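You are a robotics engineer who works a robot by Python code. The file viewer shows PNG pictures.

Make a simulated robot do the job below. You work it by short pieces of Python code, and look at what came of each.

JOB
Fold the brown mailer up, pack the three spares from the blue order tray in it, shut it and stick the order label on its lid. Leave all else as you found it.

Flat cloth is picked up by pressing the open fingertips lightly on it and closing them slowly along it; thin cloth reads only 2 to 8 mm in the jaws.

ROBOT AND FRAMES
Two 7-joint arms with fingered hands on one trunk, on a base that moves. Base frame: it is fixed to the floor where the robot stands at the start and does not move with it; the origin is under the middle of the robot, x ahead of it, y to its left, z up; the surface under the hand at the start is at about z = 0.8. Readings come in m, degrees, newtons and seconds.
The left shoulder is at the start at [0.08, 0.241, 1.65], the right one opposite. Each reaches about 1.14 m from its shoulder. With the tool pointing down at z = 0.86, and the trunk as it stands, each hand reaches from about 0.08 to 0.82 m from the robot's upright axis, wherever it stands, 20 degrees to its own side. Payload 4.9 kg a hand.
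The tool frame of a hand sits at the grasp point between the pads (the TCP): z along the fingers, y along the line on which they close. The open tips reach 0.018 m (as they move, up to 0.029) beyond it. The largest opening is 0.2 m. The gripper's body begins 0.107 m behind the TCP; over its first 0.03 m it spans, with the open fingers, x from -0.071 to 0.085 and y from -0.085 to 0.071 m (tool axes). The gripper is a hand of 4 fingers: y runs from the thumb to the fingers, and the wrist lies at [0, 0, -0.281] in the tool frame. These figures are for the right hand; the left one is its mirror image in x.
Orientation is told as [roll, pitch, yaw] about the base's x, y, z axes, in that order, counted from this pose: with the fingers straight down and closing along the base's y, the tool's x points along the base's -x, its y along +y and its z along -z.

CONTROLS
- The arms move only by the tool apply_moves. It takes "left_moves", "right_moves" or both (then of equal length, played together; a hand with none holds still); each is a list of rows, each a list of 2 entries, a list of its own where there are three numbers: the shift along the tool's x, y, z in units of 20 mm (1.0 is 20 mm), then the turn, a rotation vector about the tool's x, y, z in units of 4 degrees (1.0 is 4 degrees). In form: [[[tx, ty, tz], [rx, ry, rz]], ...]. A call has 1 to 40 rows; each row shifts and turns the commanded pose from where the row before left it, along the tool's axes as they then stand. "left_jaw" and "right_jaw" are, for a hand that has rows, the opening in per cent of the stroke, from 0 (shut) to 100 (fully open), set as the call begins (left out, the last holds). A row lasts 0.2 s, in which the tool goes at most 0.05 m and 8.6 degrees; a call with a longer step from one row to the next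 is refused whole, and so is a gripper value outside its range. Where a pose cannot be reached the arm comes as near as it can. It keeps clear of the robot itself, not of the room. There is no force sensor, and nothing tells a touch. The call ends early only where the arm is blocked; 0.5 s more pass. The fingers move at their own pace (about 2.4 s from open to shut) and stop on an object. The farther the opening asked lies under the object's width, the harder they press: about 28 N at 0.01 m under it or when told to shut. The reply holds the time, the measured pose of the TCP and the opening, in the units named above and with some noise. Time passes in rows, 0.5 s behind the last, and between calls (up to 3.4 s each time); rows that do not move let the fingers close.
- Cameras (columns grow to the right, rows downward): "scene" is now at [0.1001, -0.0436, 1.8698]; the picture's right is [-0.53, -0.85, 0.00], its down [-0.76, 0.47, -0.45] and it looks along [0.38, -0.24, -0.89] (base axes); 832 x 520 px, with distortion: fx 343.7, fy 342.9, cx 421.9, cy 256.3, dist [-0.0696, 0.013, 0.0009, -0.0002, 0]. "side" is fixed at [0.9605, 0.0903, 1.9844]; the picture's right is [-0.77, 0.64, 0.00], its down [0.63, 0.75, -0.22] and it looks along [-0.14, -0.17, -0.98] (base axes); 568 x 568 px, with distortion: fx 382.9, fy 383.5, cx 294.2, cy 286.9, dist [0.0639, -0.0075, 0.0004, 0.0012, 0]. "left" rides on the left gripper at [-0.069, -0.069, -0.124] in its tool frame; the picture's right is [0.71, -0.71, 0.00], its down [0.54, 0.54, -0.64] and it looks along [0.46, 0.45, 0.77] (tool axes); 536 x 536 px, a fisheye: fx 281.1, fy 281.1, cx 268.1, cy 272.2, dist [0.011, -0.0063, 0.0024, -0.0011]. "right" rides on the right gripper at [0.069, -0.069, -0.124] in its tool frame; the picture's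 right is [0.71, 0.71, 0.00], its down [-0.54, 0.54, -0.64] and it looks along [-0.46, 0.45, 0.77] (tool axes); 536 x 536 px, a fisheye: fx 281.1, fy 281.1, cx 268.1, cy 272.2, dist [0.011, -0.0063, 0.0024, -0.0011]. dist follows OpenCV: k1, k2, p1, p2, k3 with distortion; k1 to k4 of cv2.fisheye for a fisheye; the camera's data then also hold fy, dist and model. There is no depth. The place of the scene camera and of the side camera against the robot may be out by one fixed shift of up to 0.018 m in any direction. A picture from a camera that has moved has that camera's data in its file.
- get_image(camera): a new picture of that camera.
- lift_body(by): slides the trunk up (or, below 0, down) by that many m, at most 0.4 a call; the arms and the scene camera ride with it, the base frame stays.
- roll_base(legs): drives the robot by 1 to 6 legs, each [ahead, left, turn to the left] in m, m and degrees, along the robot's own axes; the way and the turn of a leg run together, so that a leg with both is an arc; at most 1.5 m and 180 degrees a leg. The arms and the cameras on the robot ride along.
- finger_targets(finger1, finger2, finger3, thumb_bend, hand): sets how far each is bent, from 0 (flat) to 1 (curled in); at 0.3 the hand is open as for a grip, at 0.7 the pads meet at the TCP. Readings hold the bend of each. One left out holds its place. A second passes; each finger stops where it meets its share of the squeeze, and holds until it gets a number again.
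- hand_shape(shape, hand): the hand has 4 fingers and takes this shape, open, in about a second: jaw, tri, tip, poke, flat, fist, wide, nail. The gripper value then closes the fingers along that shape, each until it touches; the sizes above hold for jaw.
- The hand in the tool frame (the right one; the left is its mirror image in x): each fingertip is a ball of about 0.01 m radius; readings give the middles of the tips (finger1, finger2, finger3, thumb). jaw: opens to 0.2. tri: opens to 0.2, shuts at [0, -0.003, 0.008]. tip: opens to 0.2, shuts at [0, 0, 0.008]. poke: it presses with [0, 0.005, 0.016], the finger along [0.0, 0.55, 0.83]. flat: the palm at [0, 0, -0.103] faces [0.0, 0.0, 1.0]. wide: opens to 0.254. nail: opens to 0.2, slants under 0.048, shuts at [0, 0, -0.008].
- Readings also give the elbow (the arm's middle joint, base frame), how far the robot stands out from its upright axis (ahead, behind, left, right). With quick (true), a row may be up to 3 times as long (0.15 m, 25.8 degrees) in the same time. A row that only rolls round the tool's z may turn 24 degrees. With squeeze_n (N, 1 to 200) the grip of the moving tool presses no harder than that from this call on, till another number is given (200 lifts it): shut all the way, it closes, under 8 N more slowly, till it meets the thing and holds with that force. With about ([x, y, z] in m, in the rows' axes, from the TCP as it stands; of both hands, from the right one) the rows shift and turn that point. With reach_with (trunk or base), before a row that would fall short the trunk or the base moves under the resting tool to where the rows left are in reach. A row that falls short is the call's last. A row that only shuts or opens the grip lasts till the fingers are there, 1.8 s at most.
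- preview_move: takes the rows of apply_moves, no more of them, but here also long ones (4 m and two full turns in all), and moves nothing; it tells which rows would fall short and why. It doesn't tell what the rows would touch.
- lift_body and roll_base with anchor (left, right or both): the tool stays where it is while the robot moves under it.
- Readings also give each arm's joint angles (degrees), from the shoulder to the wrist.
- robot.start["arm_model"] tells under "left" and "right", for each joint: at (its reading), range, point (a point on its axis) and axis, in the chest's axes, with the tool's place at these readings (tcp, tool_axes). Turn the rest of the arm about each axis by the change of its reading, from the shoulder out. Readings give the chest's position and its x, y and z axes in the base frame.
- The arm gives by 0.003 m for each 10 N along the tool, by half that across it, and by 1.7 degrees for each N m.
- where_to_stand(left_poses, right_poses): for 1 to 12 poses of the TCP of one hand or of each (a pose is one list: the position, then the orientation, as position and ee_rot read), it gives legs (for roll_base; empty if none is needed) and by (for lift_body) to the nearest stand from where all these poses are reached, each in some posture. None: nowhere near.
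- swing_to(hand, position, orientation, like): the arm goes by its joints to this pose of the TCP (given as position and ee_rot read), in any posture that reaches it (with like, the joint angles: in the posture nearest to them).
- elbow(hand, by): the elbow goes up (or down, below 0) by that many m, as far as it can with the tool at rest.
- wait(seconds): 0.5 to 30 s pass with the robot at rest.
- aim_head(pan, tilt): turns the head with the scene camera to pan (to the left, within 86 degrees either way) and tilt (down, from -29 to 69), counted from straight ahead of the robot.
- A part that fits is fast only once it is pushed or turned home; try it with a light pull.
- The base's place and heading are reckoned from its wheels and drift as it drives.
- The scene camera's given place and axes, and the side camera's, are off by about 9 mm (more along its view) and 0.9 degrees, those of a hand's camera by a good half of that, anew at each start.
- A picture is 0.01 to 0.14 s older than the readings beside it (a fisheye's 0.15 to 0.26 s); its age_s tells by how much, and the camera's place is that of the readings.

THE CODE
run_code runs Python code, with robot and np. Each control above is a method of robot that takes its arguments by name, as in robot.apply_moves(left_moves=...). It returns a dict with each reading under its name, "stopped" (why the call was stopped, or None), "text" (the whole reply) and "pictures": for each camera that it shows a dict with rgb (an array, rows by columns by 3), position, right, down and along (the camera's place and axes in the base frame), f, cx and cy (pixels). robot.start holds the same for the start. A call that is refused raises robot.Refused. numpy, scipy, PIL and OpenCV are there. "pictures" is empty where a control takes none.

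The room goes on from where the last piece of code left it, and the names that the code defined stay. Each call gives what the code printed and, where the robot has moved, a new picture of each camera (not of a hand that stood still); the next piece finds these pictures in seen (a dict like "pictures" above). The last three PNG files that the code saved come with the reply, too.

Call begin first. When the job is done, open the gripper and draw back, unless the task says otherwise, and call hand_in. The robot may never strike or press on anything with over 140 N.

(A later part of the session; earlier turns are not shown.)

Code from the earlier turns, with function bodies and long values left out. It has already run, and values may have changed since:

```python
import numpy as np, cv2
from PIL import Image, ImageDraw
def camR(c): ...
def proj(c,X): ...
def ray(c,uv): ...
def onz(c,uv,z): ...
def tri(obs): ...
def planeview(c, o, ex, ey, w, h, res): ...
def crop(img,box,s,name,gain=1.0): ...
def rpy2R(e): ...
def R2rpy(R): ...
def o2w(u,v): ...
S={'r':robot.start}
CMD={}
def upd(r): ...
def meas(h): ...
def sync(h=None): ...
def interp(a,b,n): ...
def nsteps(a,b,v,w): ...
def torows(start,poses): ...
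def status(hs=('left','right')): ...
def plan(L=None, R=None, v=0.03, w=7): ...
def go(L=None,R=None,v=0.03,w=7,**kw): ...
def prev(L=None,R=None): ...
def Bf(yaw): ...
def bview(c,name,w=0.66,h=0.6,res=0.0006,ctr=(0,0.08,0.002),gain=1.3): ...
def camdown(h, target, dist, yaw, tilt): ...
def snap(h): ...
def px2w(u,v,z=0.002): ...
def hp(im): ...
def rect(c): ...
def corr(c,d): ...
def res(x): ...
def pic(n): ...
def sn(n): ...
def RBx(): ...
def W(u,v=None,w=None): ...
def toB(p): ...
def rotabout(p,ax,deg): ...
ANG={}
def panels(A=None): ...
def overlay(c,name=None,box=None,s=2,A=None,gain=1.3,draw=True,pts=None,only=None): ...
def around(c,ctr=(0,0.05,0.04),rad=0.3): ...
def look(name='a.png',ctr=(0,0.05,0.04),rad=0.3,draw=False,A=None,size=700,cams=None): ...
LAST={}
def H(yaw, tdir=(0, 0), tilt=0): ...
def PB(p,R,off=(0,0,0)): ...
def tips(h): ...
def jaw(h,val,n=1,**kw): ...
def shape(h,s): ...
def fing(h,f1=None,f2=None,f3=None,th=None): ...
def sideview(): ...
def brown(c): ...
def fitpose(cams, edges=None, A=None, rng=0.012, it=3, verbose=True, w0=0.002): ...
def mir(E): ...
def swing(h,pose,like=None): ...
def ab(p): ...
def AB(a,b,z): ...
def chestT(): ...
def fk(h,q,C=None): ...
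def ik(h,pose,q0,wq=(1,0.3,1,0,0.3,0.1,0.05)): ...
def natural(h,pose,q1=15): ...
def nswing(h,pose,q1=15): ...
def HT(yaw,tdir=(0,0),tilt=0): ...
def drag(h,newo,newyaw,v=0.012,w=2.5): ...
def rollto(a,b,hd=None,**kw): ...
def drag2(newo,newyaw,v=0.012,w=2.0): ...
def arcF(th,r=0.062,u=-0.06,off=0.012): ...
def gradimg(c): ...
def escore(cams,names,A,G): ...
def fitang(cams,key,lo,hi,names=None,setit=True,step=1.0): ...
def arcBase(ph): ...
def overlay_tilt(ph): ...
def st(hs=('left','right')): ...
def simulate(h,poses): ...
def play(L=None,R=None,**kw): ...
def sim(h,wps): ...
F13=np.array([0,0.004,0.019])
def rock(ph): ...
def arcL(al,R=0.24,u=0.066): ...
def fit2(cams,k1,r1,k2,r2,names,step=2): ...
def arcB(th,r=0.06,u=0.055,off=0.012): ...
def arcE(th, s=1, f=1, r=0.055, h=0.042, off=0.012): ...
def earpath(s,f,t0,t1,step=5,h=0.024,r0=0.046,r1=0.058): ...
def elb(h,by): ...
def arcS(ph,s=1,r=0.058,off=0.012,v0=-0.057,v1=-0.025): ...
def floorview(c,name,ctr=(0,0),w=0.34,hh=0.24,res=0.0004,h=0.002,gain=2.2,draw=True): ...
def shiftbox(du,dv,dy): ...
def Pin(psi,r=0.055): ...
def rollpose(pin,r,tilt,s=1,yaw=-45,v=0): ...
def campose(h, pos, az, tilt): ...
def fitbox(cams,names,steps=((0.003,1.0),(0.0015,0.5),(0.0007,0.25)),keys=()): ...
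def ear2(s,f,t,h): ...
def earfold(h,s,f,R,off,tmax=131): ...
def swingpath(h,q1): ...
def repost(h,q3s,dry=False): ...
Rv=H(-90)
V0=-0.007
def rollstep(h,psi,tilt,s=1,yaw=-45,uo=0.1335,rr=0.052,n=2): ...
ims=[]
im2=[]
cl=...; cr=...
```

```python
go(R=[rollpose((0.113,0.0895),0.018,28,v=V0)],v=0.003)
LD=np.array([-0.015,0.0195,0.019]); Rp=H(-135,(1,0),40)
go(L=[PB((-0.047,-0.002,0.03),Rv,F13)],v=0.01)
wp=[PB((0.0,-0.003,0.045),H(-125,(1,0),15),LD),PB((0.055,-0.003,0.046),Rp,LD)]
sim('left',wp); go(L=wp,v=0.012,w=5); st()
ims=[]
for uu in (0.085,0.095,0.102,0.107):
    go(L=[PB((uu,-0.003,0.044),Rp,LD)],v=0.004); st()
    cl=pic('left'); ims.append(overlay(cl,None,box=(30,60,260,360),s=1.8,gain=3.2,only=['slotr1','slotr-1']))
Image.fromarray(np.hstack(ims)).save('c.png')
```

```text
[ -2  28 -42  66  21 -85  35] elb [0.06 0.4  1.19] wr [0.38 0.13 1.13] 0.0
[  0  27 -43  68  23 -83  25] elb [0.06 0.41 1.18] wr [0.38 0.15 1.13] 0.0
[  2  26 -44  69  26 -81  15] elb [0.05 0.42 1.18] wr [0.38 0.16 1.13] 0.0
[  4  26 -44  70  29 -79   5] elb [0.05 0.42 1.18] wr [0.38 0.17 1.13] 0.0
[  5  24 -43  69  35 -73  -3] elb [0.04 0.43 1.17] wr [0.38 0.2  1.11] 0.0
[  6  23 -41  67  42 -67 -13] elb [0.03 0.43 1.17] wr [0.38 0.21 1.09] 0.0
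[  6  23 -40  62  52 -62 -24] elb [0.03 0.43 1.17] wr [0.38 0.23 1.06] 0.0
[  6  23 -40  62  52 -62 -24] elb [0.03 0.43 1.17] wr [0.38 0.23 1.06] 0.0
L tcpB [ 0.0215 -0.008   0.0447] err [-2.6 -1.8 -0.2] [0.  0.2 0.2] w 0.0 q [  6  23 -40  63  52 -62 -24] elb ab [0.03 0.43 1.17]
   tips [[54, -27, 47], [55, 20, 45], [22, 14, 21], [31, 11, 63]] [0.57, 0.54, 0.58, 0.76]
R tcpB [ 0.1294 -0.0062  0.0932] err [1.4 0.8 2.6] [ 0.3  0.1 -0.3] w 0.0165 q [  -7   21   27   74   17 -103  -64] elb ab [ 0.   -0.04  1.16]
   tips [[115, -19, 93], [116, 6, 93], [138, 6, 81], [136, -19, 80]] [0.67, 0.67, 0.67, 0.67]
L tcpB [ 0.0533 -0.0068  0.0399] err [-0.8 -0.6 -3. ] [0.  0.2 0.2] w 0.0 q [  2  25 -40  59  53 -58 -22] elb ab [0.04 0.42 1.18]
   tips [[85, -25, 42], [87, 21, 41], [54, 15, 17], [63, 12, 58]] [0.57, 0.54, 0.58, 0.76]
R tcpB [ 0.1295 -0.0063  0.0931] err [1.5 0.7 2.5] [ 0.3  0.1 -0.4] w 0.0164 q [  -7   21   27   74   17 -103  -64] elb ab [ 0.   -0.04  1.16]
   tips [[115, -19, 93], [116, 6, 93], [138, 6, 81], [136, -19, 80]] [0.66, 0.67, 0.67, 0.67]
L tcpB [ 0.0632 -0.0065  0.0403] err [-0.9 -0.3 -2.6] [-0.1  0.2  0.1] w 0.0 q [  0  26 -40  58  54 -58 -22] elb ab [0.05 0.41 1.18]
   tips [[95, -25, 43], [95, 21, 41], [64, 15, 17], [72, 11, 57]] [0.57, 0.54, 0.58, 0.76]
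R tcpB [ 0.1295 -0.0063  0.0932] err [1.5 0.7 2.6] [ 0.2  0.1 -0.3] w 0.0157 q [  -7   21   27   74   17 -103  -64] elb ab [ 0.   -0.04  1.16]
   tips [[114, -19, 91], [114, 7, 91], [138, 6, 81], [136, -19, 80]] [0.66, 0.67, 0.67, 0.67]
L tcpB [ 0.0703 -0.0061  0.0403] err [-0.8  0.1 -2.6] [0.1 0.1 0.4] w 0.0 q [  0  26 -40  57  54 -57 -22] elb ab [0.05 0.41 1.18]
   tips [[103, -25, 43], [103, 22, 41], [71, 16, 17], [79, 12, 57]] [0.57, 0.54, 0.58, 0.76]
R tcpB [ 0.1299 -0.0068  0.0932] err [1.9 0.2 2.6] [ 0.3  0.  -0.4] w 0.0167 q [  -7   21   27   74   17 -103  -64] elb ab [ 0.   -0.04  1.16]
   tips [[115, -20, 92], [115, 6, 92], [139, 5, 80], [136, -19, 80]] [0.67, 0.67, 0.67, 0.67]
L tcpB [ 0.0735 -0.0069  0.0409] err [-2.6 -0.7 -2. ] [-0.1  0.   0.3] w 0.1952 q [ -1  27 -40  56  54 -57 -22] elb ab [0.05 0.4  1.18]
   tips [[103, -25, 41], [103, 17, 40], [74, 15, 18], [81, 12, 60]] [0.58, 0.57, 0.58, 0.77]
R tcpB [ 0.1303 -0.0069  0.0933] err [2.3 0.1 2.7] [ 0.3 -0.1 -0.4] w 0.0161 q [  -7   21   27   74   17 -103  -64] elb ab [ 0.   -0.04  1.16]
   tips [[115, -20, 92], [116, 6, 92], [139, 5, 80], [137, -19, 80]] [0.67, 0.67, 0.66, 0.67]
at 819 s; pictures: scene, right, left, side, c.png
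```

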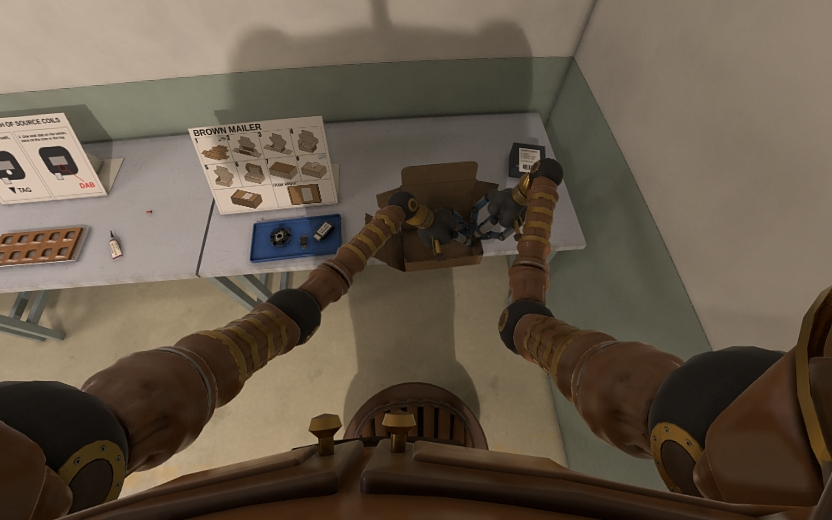

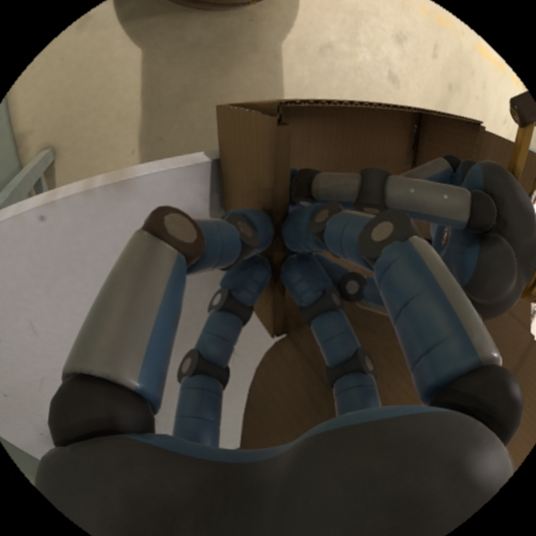

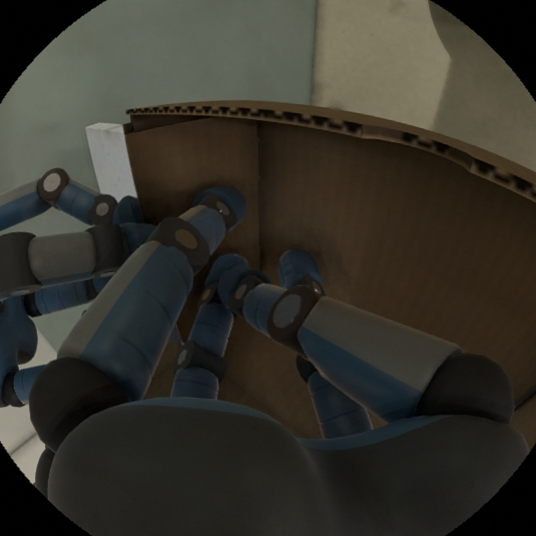

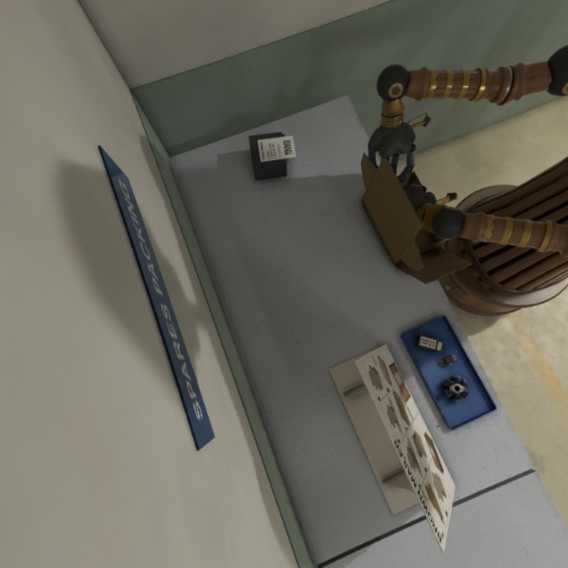

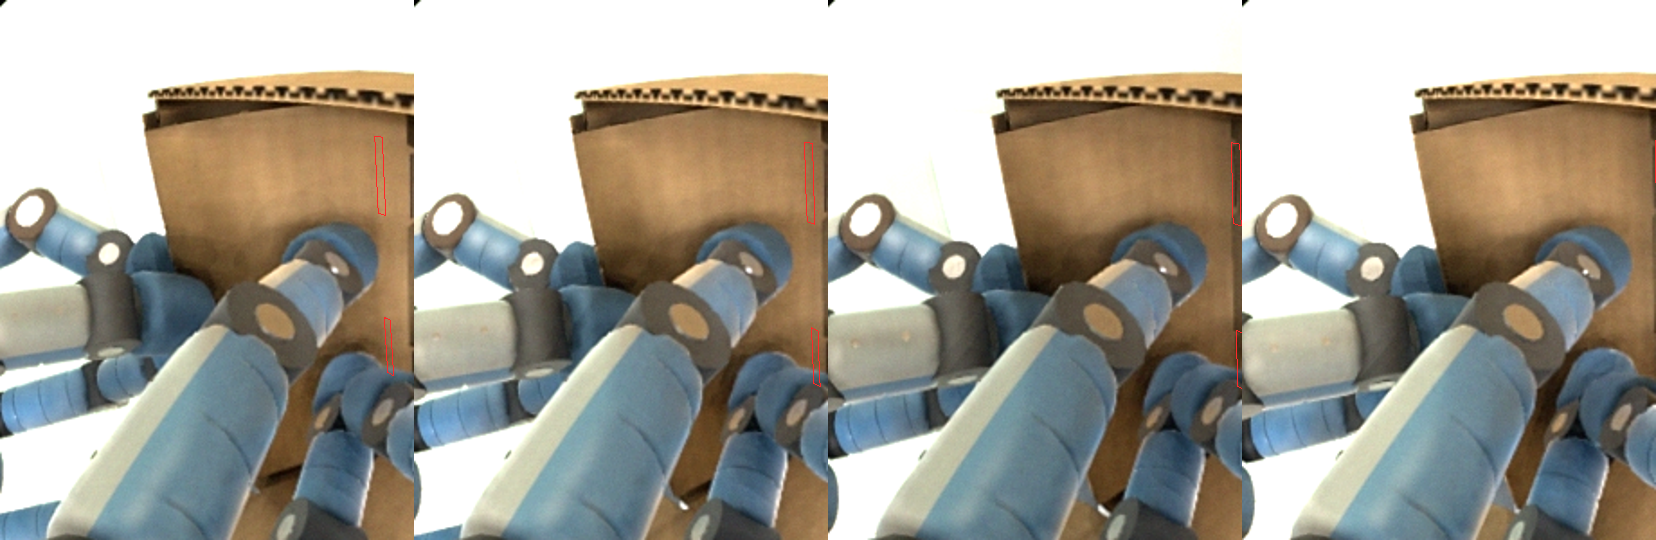

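```python
ims=[]
def snapL(): ims.append(overlay(pic('left'),None,box=(190,90,330,290),s=3,gain=3.2,draw=False))
snapL()
go(R=[rollpose((0.113,0.083),0.018,28,v=V0)],v=0.003); st(['right']); snapL()
go(L=[PB((0.08,-0.003,0.046),Rp,LD)],v=0.005); snapL()
go(R=[rollpose((0.114,0.11),0.018,28,v=V0)],v=0.005); snapL(); st()
Image.fromarray(np.hstack(ims)).save('c.png')
overlay(pic('right'),'b.png',box=(180,70,420,380),s=3,gain=2.2,draw=False)
```

```text
R tcpB [ 0.1306 -0.0058  0.0882] err [2.6 1.2 4.1] [ 0.5 -0.  -0.5] w 0.0156 q [  -6   21   27   74   17 -102  -65] elb ab [-0.   -0.04  1.16]
   tips [[114, -19, 87], [114, 6, 89], [140, 6, 75], [137, -18, 75]] [0.66, 0.66, 0.67, 0.67]
L tcpB [ 0.0486 -0.0063  0.0446] err [-0.5 -0.1 -0.3] [0.  0.2 0.1] w 0.0 q [  2  25 -40  60  53 -60 -22] elb ab [0.04 0.42 1.17]
   tips [[81, -26, 47], [82, 20, 46], [49, 15, 21], [57, 11, 61]] [0.57, 0.54, 0.58, 0.75]
R tcpB [ 0.1305 -0.0084  0.1106] err [ 1.5 -1.4 -0.5] [ 0.1  0.  -0.2] w 0.0164 q [  -7   20   27   77   18 -105  -63] elb ab [ 0.   -0.04  1.16]
   tips [[116, -20, 110], [116, 5, 109], [138, 4, 99], [137, -21, 98]] [0.67, 0.67, 0.67, 0.66]
at 825 s; pictures: scene, right, left, side, c.png, b.png
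```

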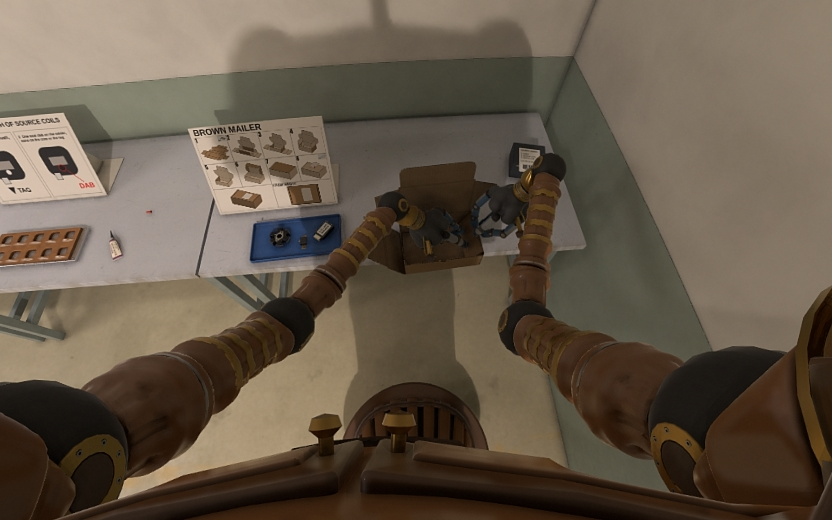

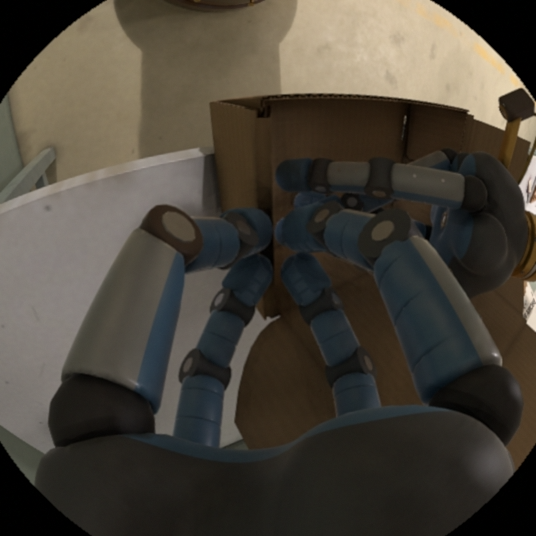

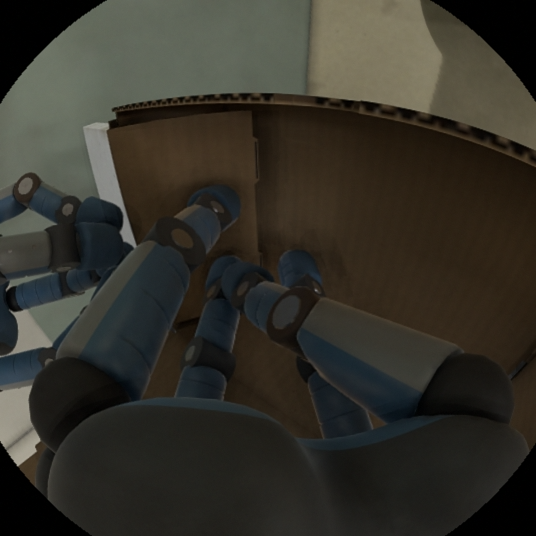

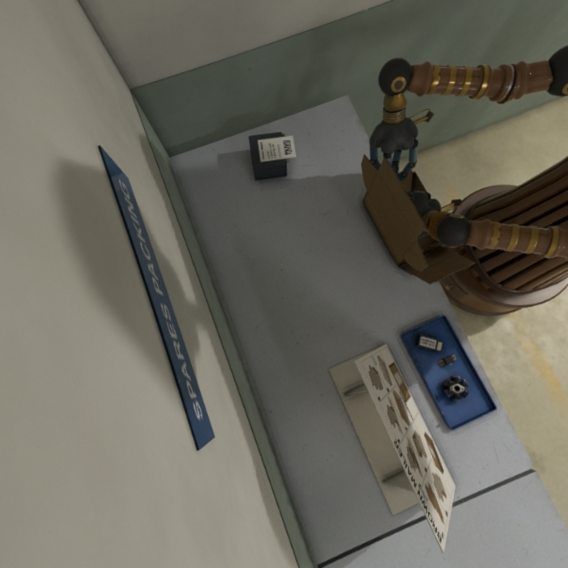

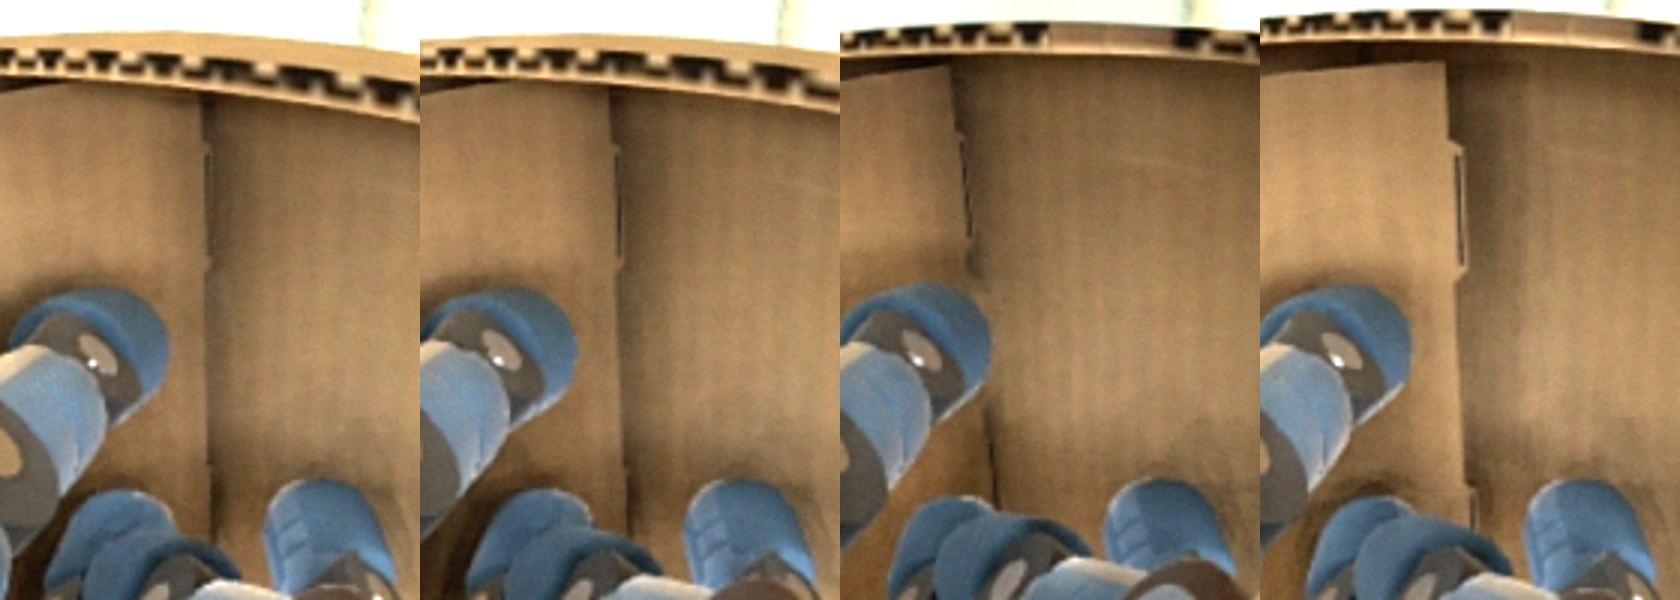

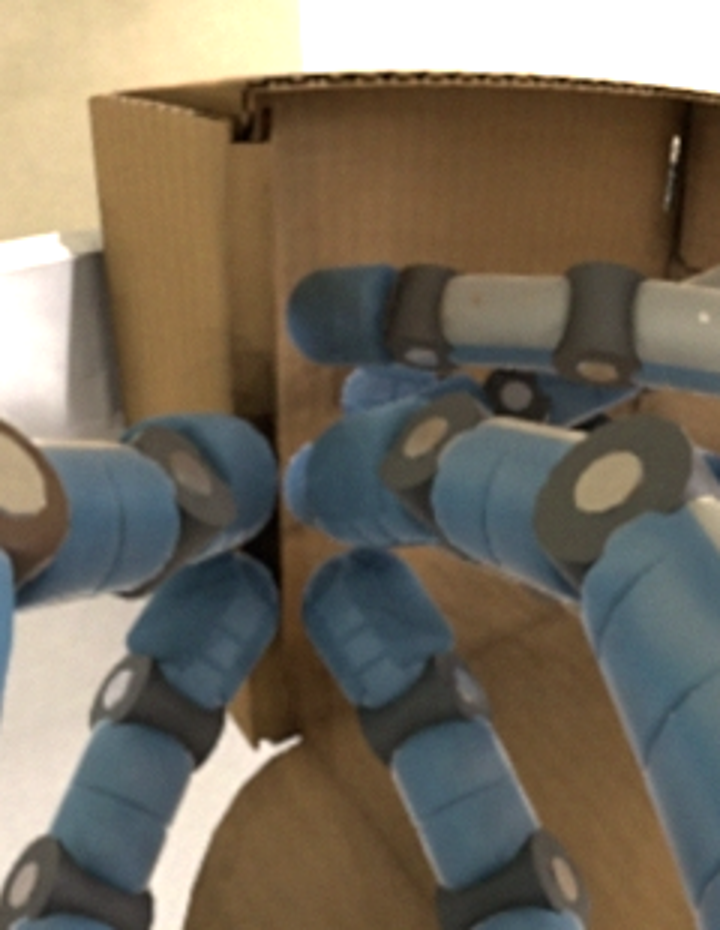

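```python
go(L=[PB((0.03,-0.008,0.055),Rp,LD)],v=0.008)
cl=pic('left')
go(R=[rollpose((0.15,0.15),0.018,22,v=-0.04),campose('right',(0.17,-0.22,0.19),-35,28)],v=0.025)
cr=pic('right'); look('a.png',ctr=(0.0,0.0,0.05),rad=0.25)
fitbox([LAST['scene'],LAST['side']],['F','Sl','Il','T','Dr','Dl'],keys=['B','Sl'])
look('a.png',ctr=(0.0,0.0,0.05),rad=0.25,draw=True,cams=LAST.copy())
po=campose('right',(0.135,-0.185,0.10),-33,38); print(toB(po[0]))
go(R=[po],v=0.02); st(['right'])
cr=pic('right')
def xsec(c,name,ctr=(0.11,-0.075,0.06),w=0.08,hh=0.08,res=0.0001,gain=2.0):
    Rb=RBx(); im=planeview(c,W(ctr),Rb[:,0],-Rb[:,2],w,hh,res); im=np.clip(im*gain,0,255).astype(np.uint8)
    if name: Image.fromarray(im).save(name)
    return im
xsec(cr,'b.png',ctr=(0.115,-0.075,0.075),w=0.06,hh=0.05,res=0.00006)
```

```text
score 572.8 moved [-0.9 -4.4  0. ] 1.0 ab [0.3894 0.0728 0.8   ] -15.15 {'B': 89.6, 'Sl': 53.6}
[ 0.21845868 -0.0564849   0.06236337]
R tcpB [ 0.2184 -0.0563  0.0628] err [-0.   0.2  0.4] [0.3 0.  0.2] w 0.0165 q [-16 -10  15 100 -18 -58 -10] elb ab [-0.22 -0.06  1.12]
   tips [[205, -54, 49], [216, -37, 64], [236, -51, 65], [226, -67, 49]] [0.67, 0.67, 0.67, 0.66]
at 831 s; pictures: scene, right, left, side, a.png, b.png
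```

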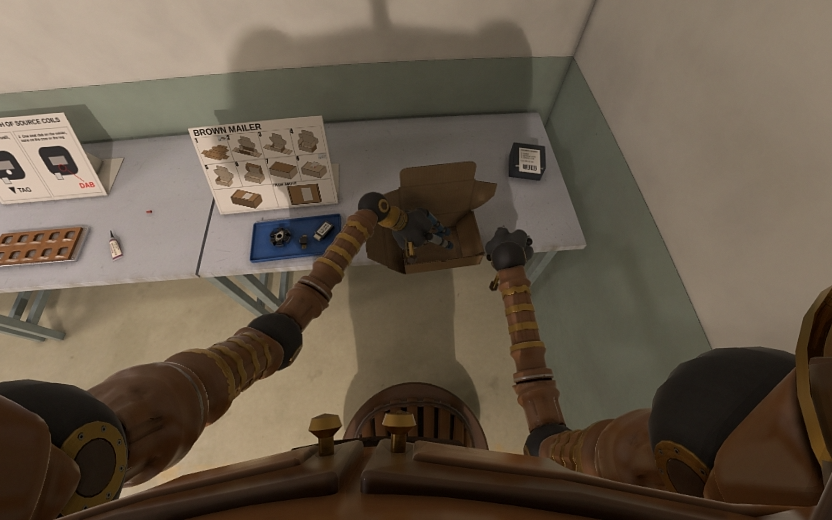

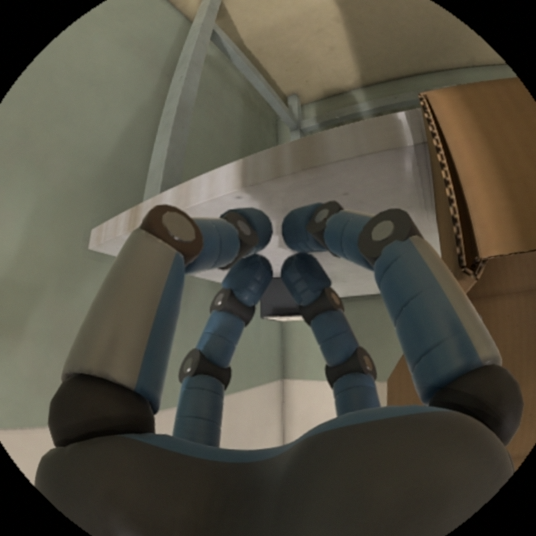

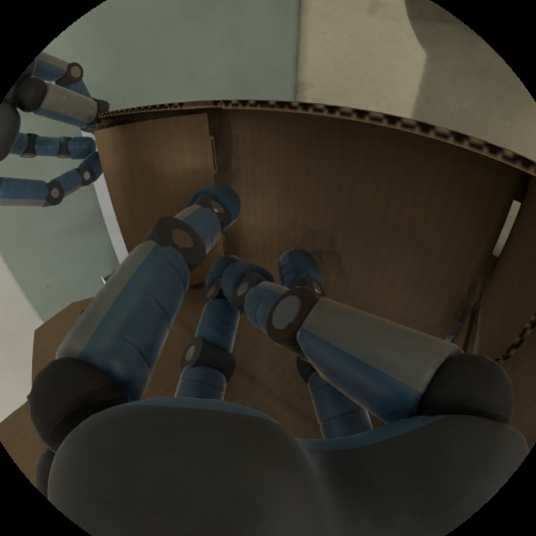

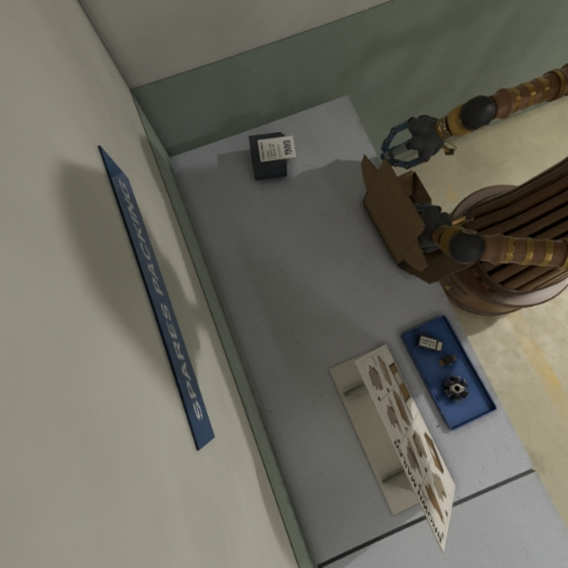

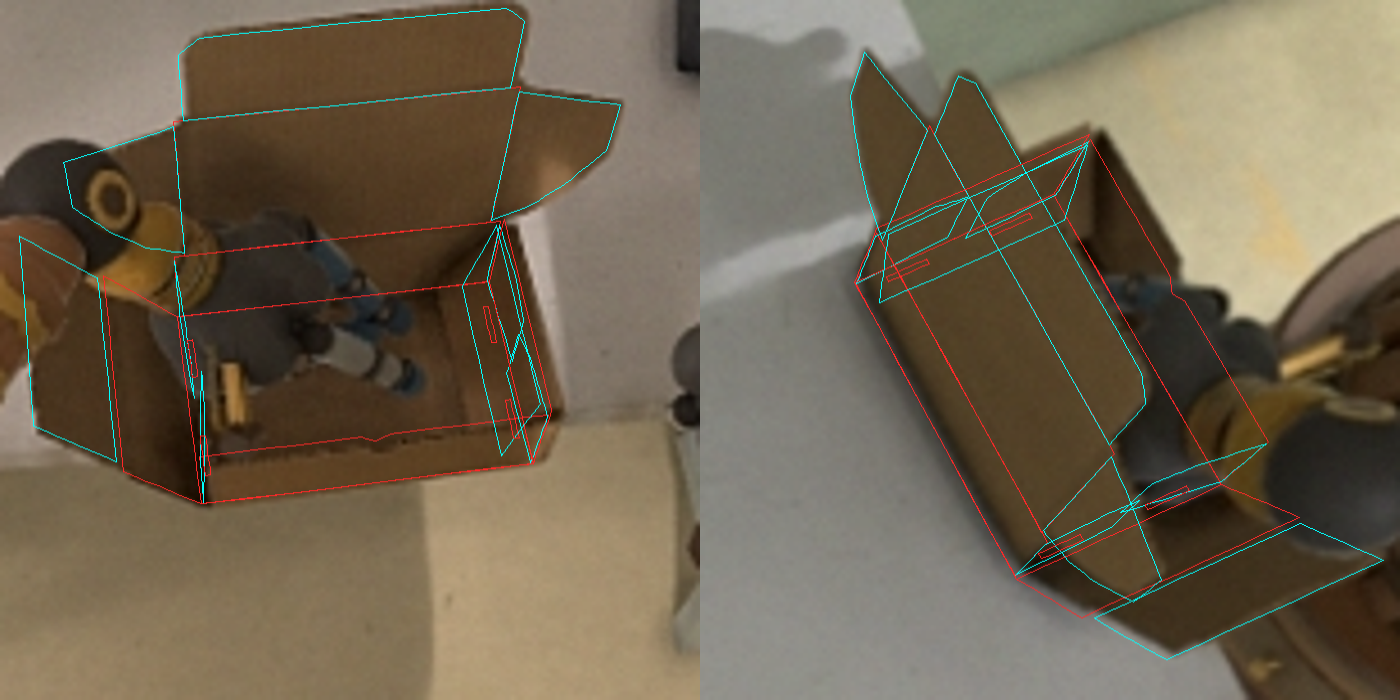

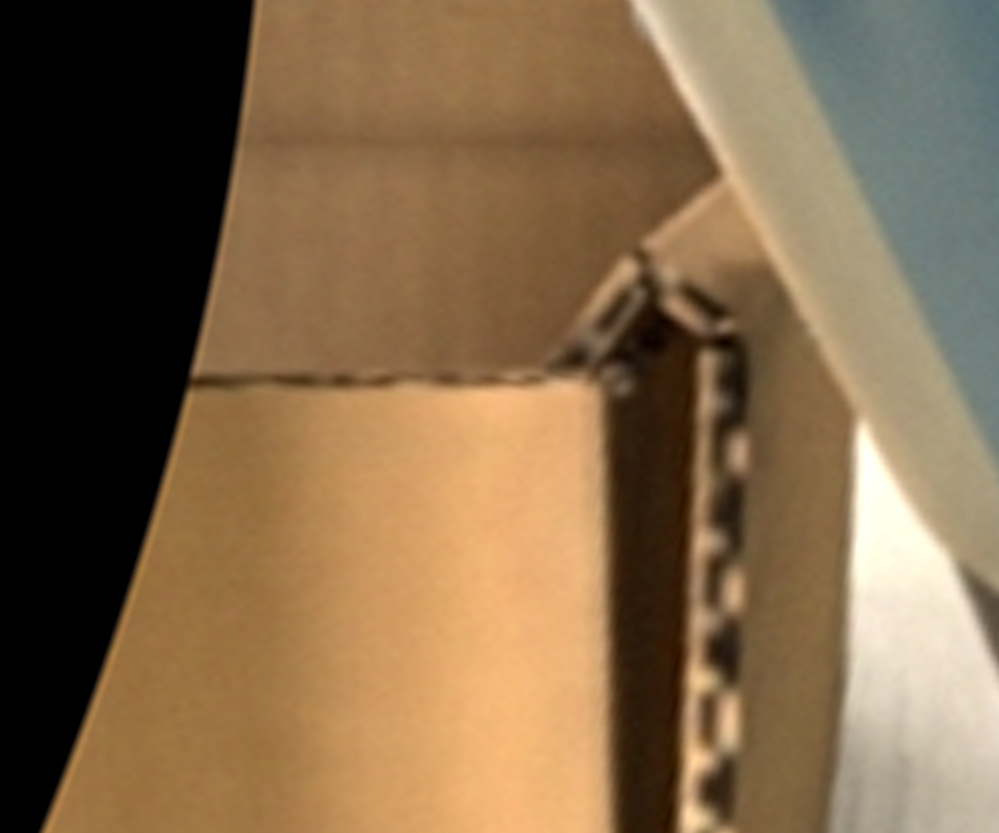

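```python
go(R=[campose('right',(0.17,-0.22,0.19),-35,28),rollpose((0.13,0.15),0.055,15,v=-0.03)],v=0.025,right_jaw=50)
Rh2=H(-115)
go(L=[PB((0.01,-0.002,0.06),H(-125,(1,0),15),LD),PB((-0.045,-0.002,0.04),Rh2,F13)],v=0.012,w=5); st()
cl=pic('left'); floorview(cl,'b.png',gain=2.5); overlay(pic('right'),'c.png',s=1.4,gain=2,only=['F','Sr','base'])
```

```text
L tcpB [-0.0482 -0.0062  0.0565] err [-1.5 -0.6 -2.5] [ 0.2  0.1 -0.2] w 0.0 q [ -1  30 -46  66  21 -88  22] elb ab [0.07 0.4  1.19]
   tips [[-17, -16, 37], [-33, 28, 36], [-69, 8, 39], [-38, 15, 64]] [0.57, 0.54, 0.59, 0.75]
R tcpB [ 0.1708 -0.0322  0.1479] err [ 1.1 -2.2  0.2] [ 0.4 -0.3 -0.2] w 0.1007 q [  -9   17   26   90    7 -110  -63] elb ab [-0.02 -0.04  1.15]
   tips [[127, -74, 150], [128, 10, 151], [210, 11, 130], [210, -74, 128]] [0.5, 0.5, 0.5, 0.5]
at 836 s; pictures: scene, right, left, side, b.png, c.png
```

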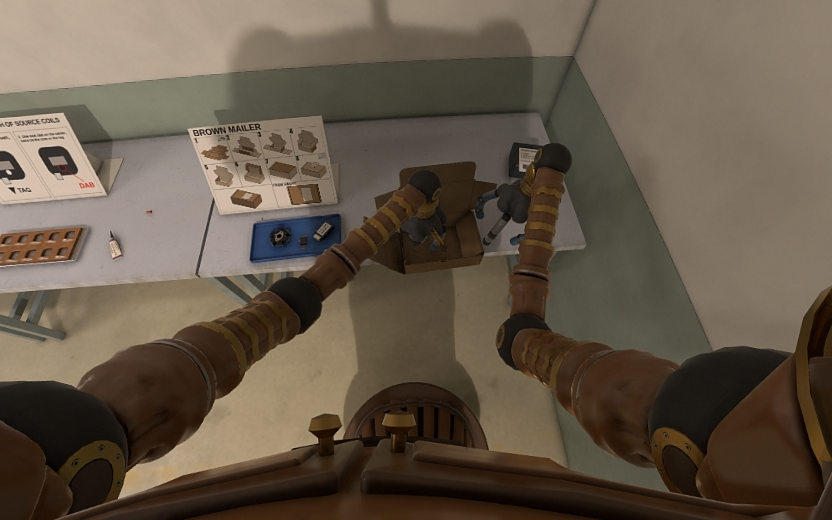

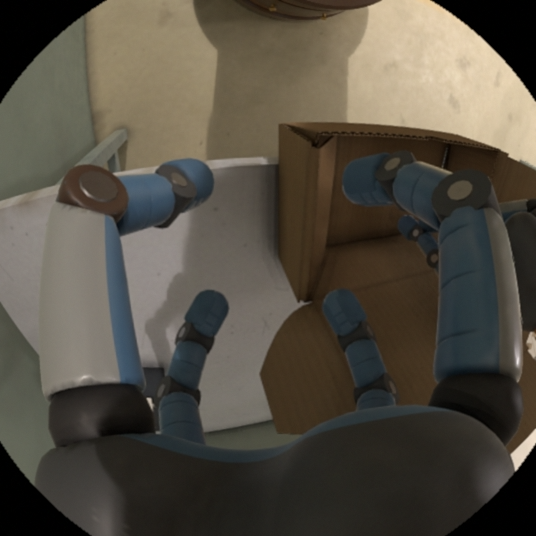

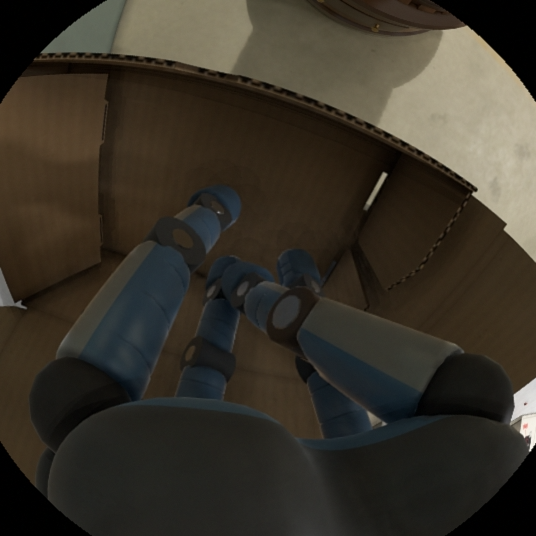

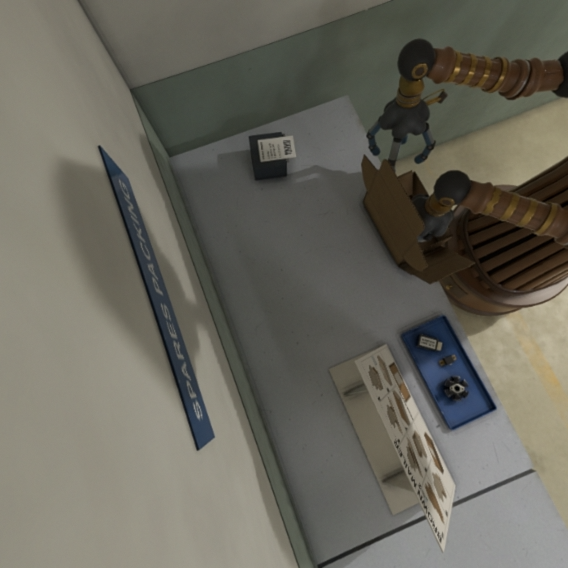

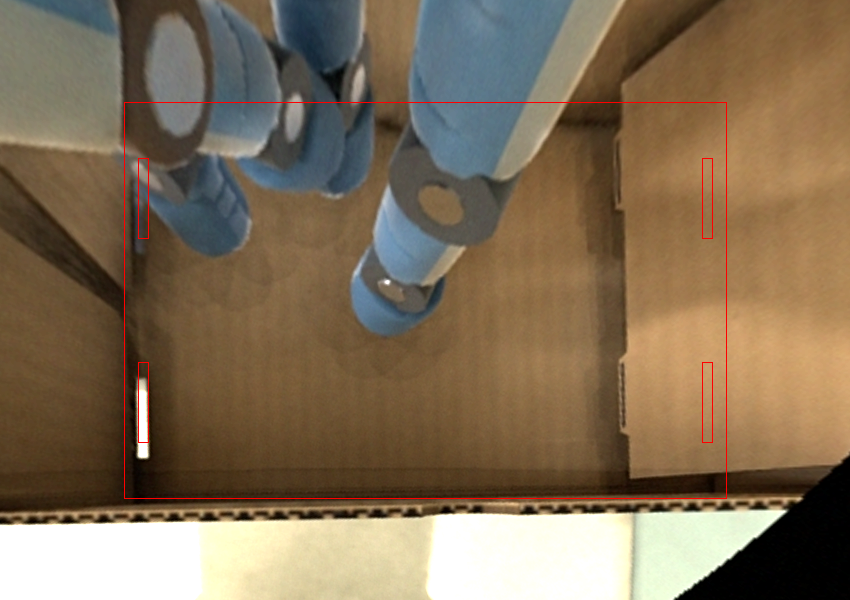

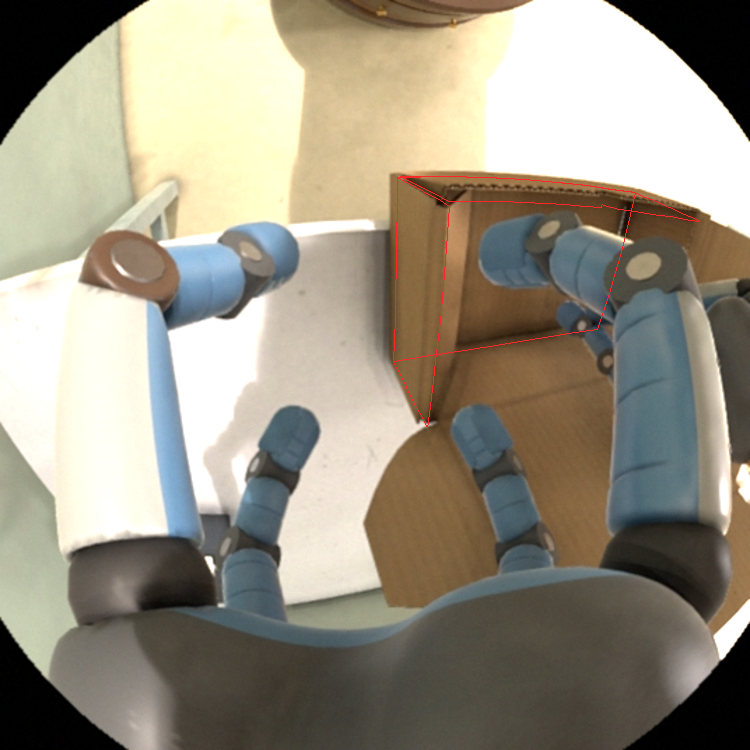

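```python
shiftbox(0.001,-0.005,0); Rh2=H(-115); sync()
go(L=[PB((-0.045,0.005,0.025),Rh2,F13)],v=0.01); go(L=[PB((-0.045,0.005,0.006),Rh2,F13)],v=0.005)
V0=0.0
go(R=[rollpose((0.068,0.125),0.052,12,v=-0.004)],v=0.02,right_jaw=42)
go(R=[rollpose((0.068,0.072),0.052,12,v=V0)],v=0.01)
raw=[]
def rollstep(h,psi,tilt,s=1,yaw=-45,uo=0.1335,rr=0.052,n=2,**kw):
    pin=Pin(psi,rr); r=(uo-pin[0])/np.cos(np.radians(tilt))/1.4142; j=float(np.clip((r-0.01)*1000,0,100))
    po=rollpose(pin,r,tilt,s,yaw,V0); ps=interp(CMD[h],po,n)
    if h=='right': play(R=ps,right_jaw=j,tol=0.03,**kw)
    else: play(L=ps,left_jaw=j,tol=0.03,**kw)
    e=RBx().T@(meas(h)[0]-CMD[h][0])*1000
    print(psi,'pin',np.round(pin*1000),'jaw',round(j,1),np.round(tips(h)*1000).astype(int).tolist(),S['r'][h+'_bend'],'err',np.round(e,1)); return e
for p,t,rr in ((138,10,0.044),(148,7,0.048),(157,4,0.053),(165,2,0.057),(172,0.01,0.061)):
    rollstep('right',p,t,n=3,rr=rr,squeeze_n=7); raw.append(pic('left'))
def slotview(c,s=1,res=0.00025): return floorview(c,None,ctr=(s*0.10,0),w=0.07,hh=0.17,res=res,gain=3.2)
Image.fromarray(np.hstack([slotview(c) for c in raw])).save('c.png')
```

```text
{'o': array([ 0.38783495, -0.05002945,  0.8       ]), 'yaw': np.float64(-15.1521185528686)} [0.38443845 0.0715959  0.8       ]
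138 pin [79. 61.] jaw 29.4 [[83, -24, 64], [84, 26, 63], [133, 26, 54], [134, -25, 53]] [0.6, 0.61, 0.6, 0.58] err [ 1.4  1.9 -0.4]
148 pin [81. 52.] jaw 27.1 [[90, -18, 58], [90, 21, 57], [132, 23, 51], [133, -21, 50]] [0.63, 0.64, 0.63, 0.6] err [2.7 2.2 2.8]
157 pin [85. 42.] jaw 24.2 [[92, -17, 47], [93, 21, 47], [130, 22, 43], [132, -17, 44]] [0.64, 0.64, 0.64, 0.61] err [1.5 3.  2.8]
165 pin [91. 34.] jaw 20.3 [[97, -16, 39], [97, 17, 37], [132, 16, 36], [132, -18, 37]] [0.66, 0.66, 0.65, 0.62] err [1.6 0.2 0.8]
172 pin [97. 27.] jaw 16.1 [[103, -13, 33], [104, 15, 33], [133, 16, 32], [133, -15, 33]] [0.68, 0.67, 0.67, 0.63] err [1.8 1.  1.9]
at 848 s; pictures: scene, right, left, side, c.png
```

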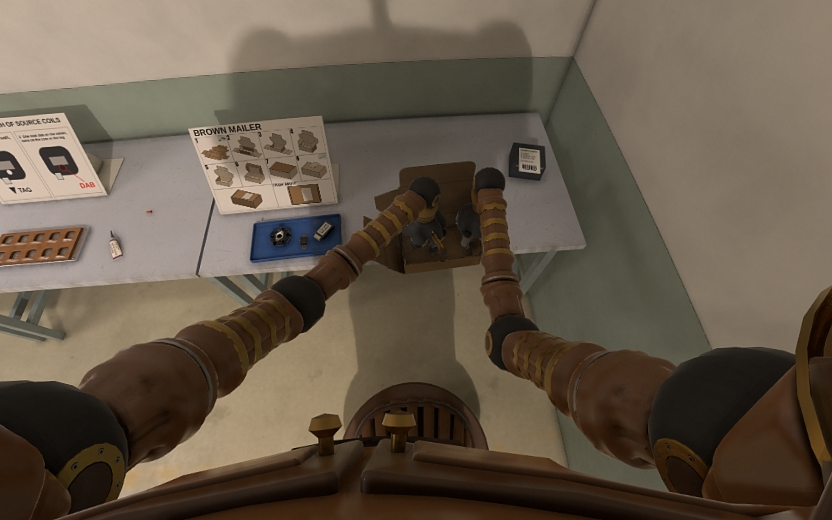

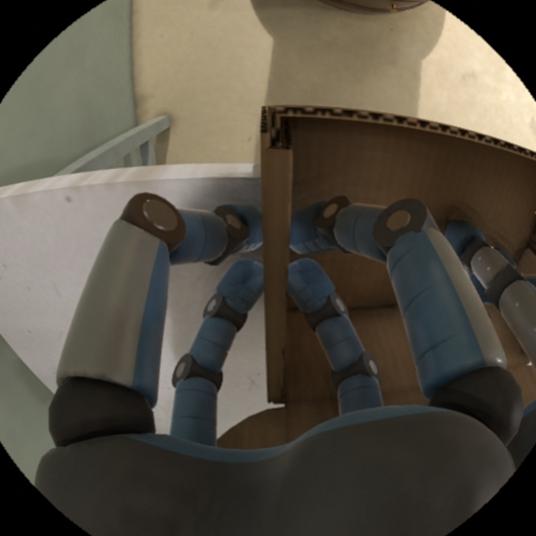

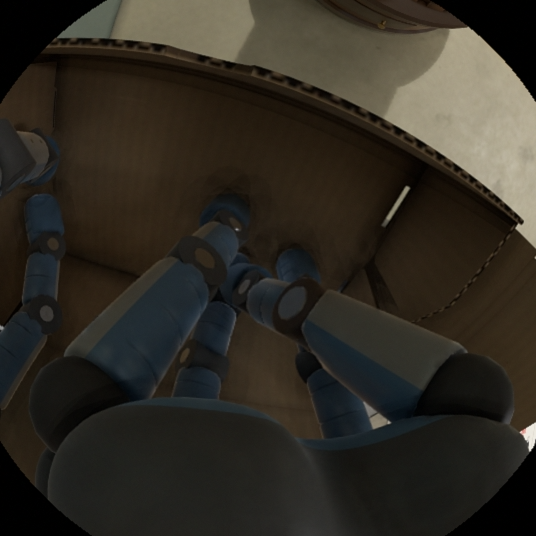

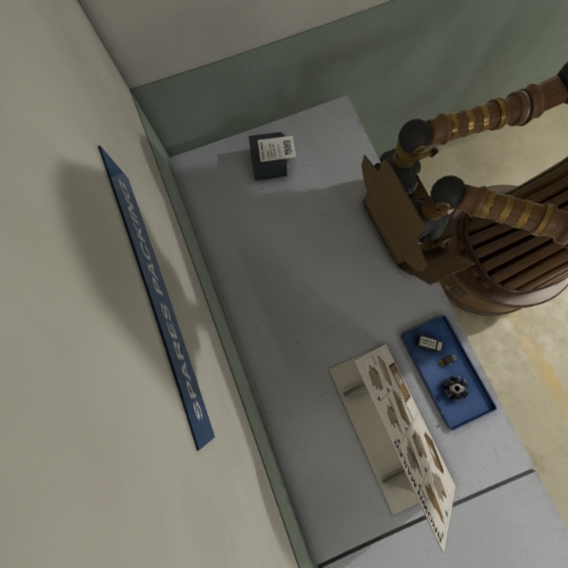

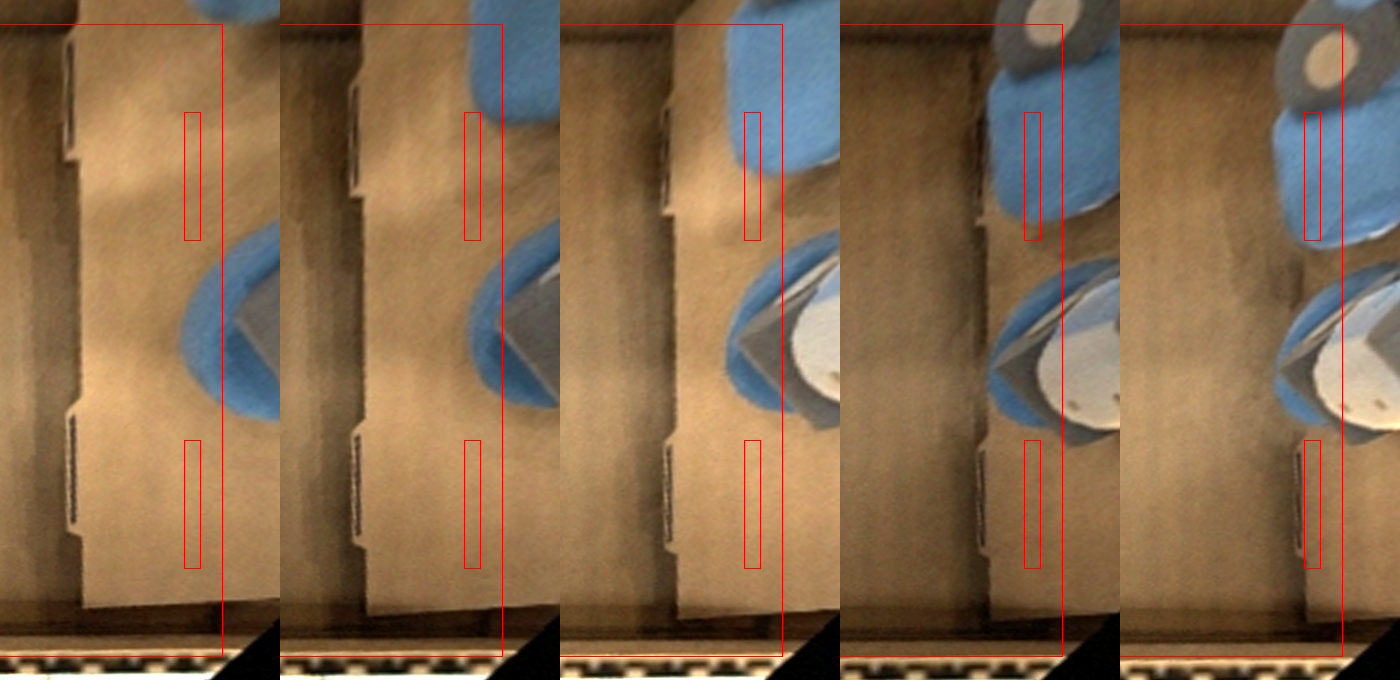

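```python
raw=[raw[-1]]
for j,dz,sq in ((13,-0.003,7),(10,-0.003,10),(6,-0.003,14),(2,-0.003,20)):
    p,R=CMD['right']; play(R=interp(CMD['right'],(p+np.array([0,0,dz])+RBx()@np.array([0.0008,0,0]),R),3),right_jaw=j,squeeze_n=sq,tol=0.03)
    st(['right']); raw.append(pic('left'))
def tabview(c,s=1,res=0.00012,draw=False): return floorview(c,None,ctr=(s*0.11,-0.045),w=0.036,hh=0.075,res=res,gain=3.4,draw=draw)
Image.fromarray(np.hstack([tabview(c) for c in raw])).save('c.png')
overlay(pic('right'),'b.png',box=(220,90,340,210),s=7,gain=2.5,draw=False)
```

```text
R tcpB [0.1171 0.0013 0.0333] err [1.2 1.3 1. ] [-0.   0.3  0.1] w 0.034 q [-15  17  19  74  -5 -91 -53] elb ab [-0.02 -0.01  1.15]
   tips [[104, -12, 29], [104, 15, 28], [130, 15, 29], [133, -14, 29]] [0.68, 0.68, 0.68, 0.63]
R tcpB [0.1181 0.002  0.032 ] err [1.4 2.  2.7] [-0.   0.3  0.1] w 0.0309 q [-15  17  19  74  -5 -91 -53] elb ab [-0.02 -0.01  1.15]
   tips [[106, -8, 29], [105, 14, 27], [131, 13, 29], [131, -11, 27]] [0.7, 0.69, 0.69, 0.64]
R tcpB [0.1171 0.0019 0.0303] err [-0.3  1.9  4. ] [-0.   0.3  0.1] w 0.0309 q [-15  18  19  74  -5 -90 -53] elb ab [-0.02 -0.01  1.15]
   tips [[106, -8, 28], [106, 13, 27], [129, 12, 26], [129, -10, 26]] [0.7, 0.7, 0.7, 0.64]
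R tcpB [0.1191 0.0029 0.0303] err [0.8 2.9 7. ] [0.1 0.1 0.1] w 0.0309 q [-15  18  19  74  -5 -90 -53] elb ab [-0.02 -0.01  1.15]
   tips [[108, -7, 28], [107, 13, 28], [130, 12, 27], [131, -9, 26]] [0.71, 0.7, 0.7, 0.65]
at 852 s; pictures: scene, right, left, side, c.png, b.png
```

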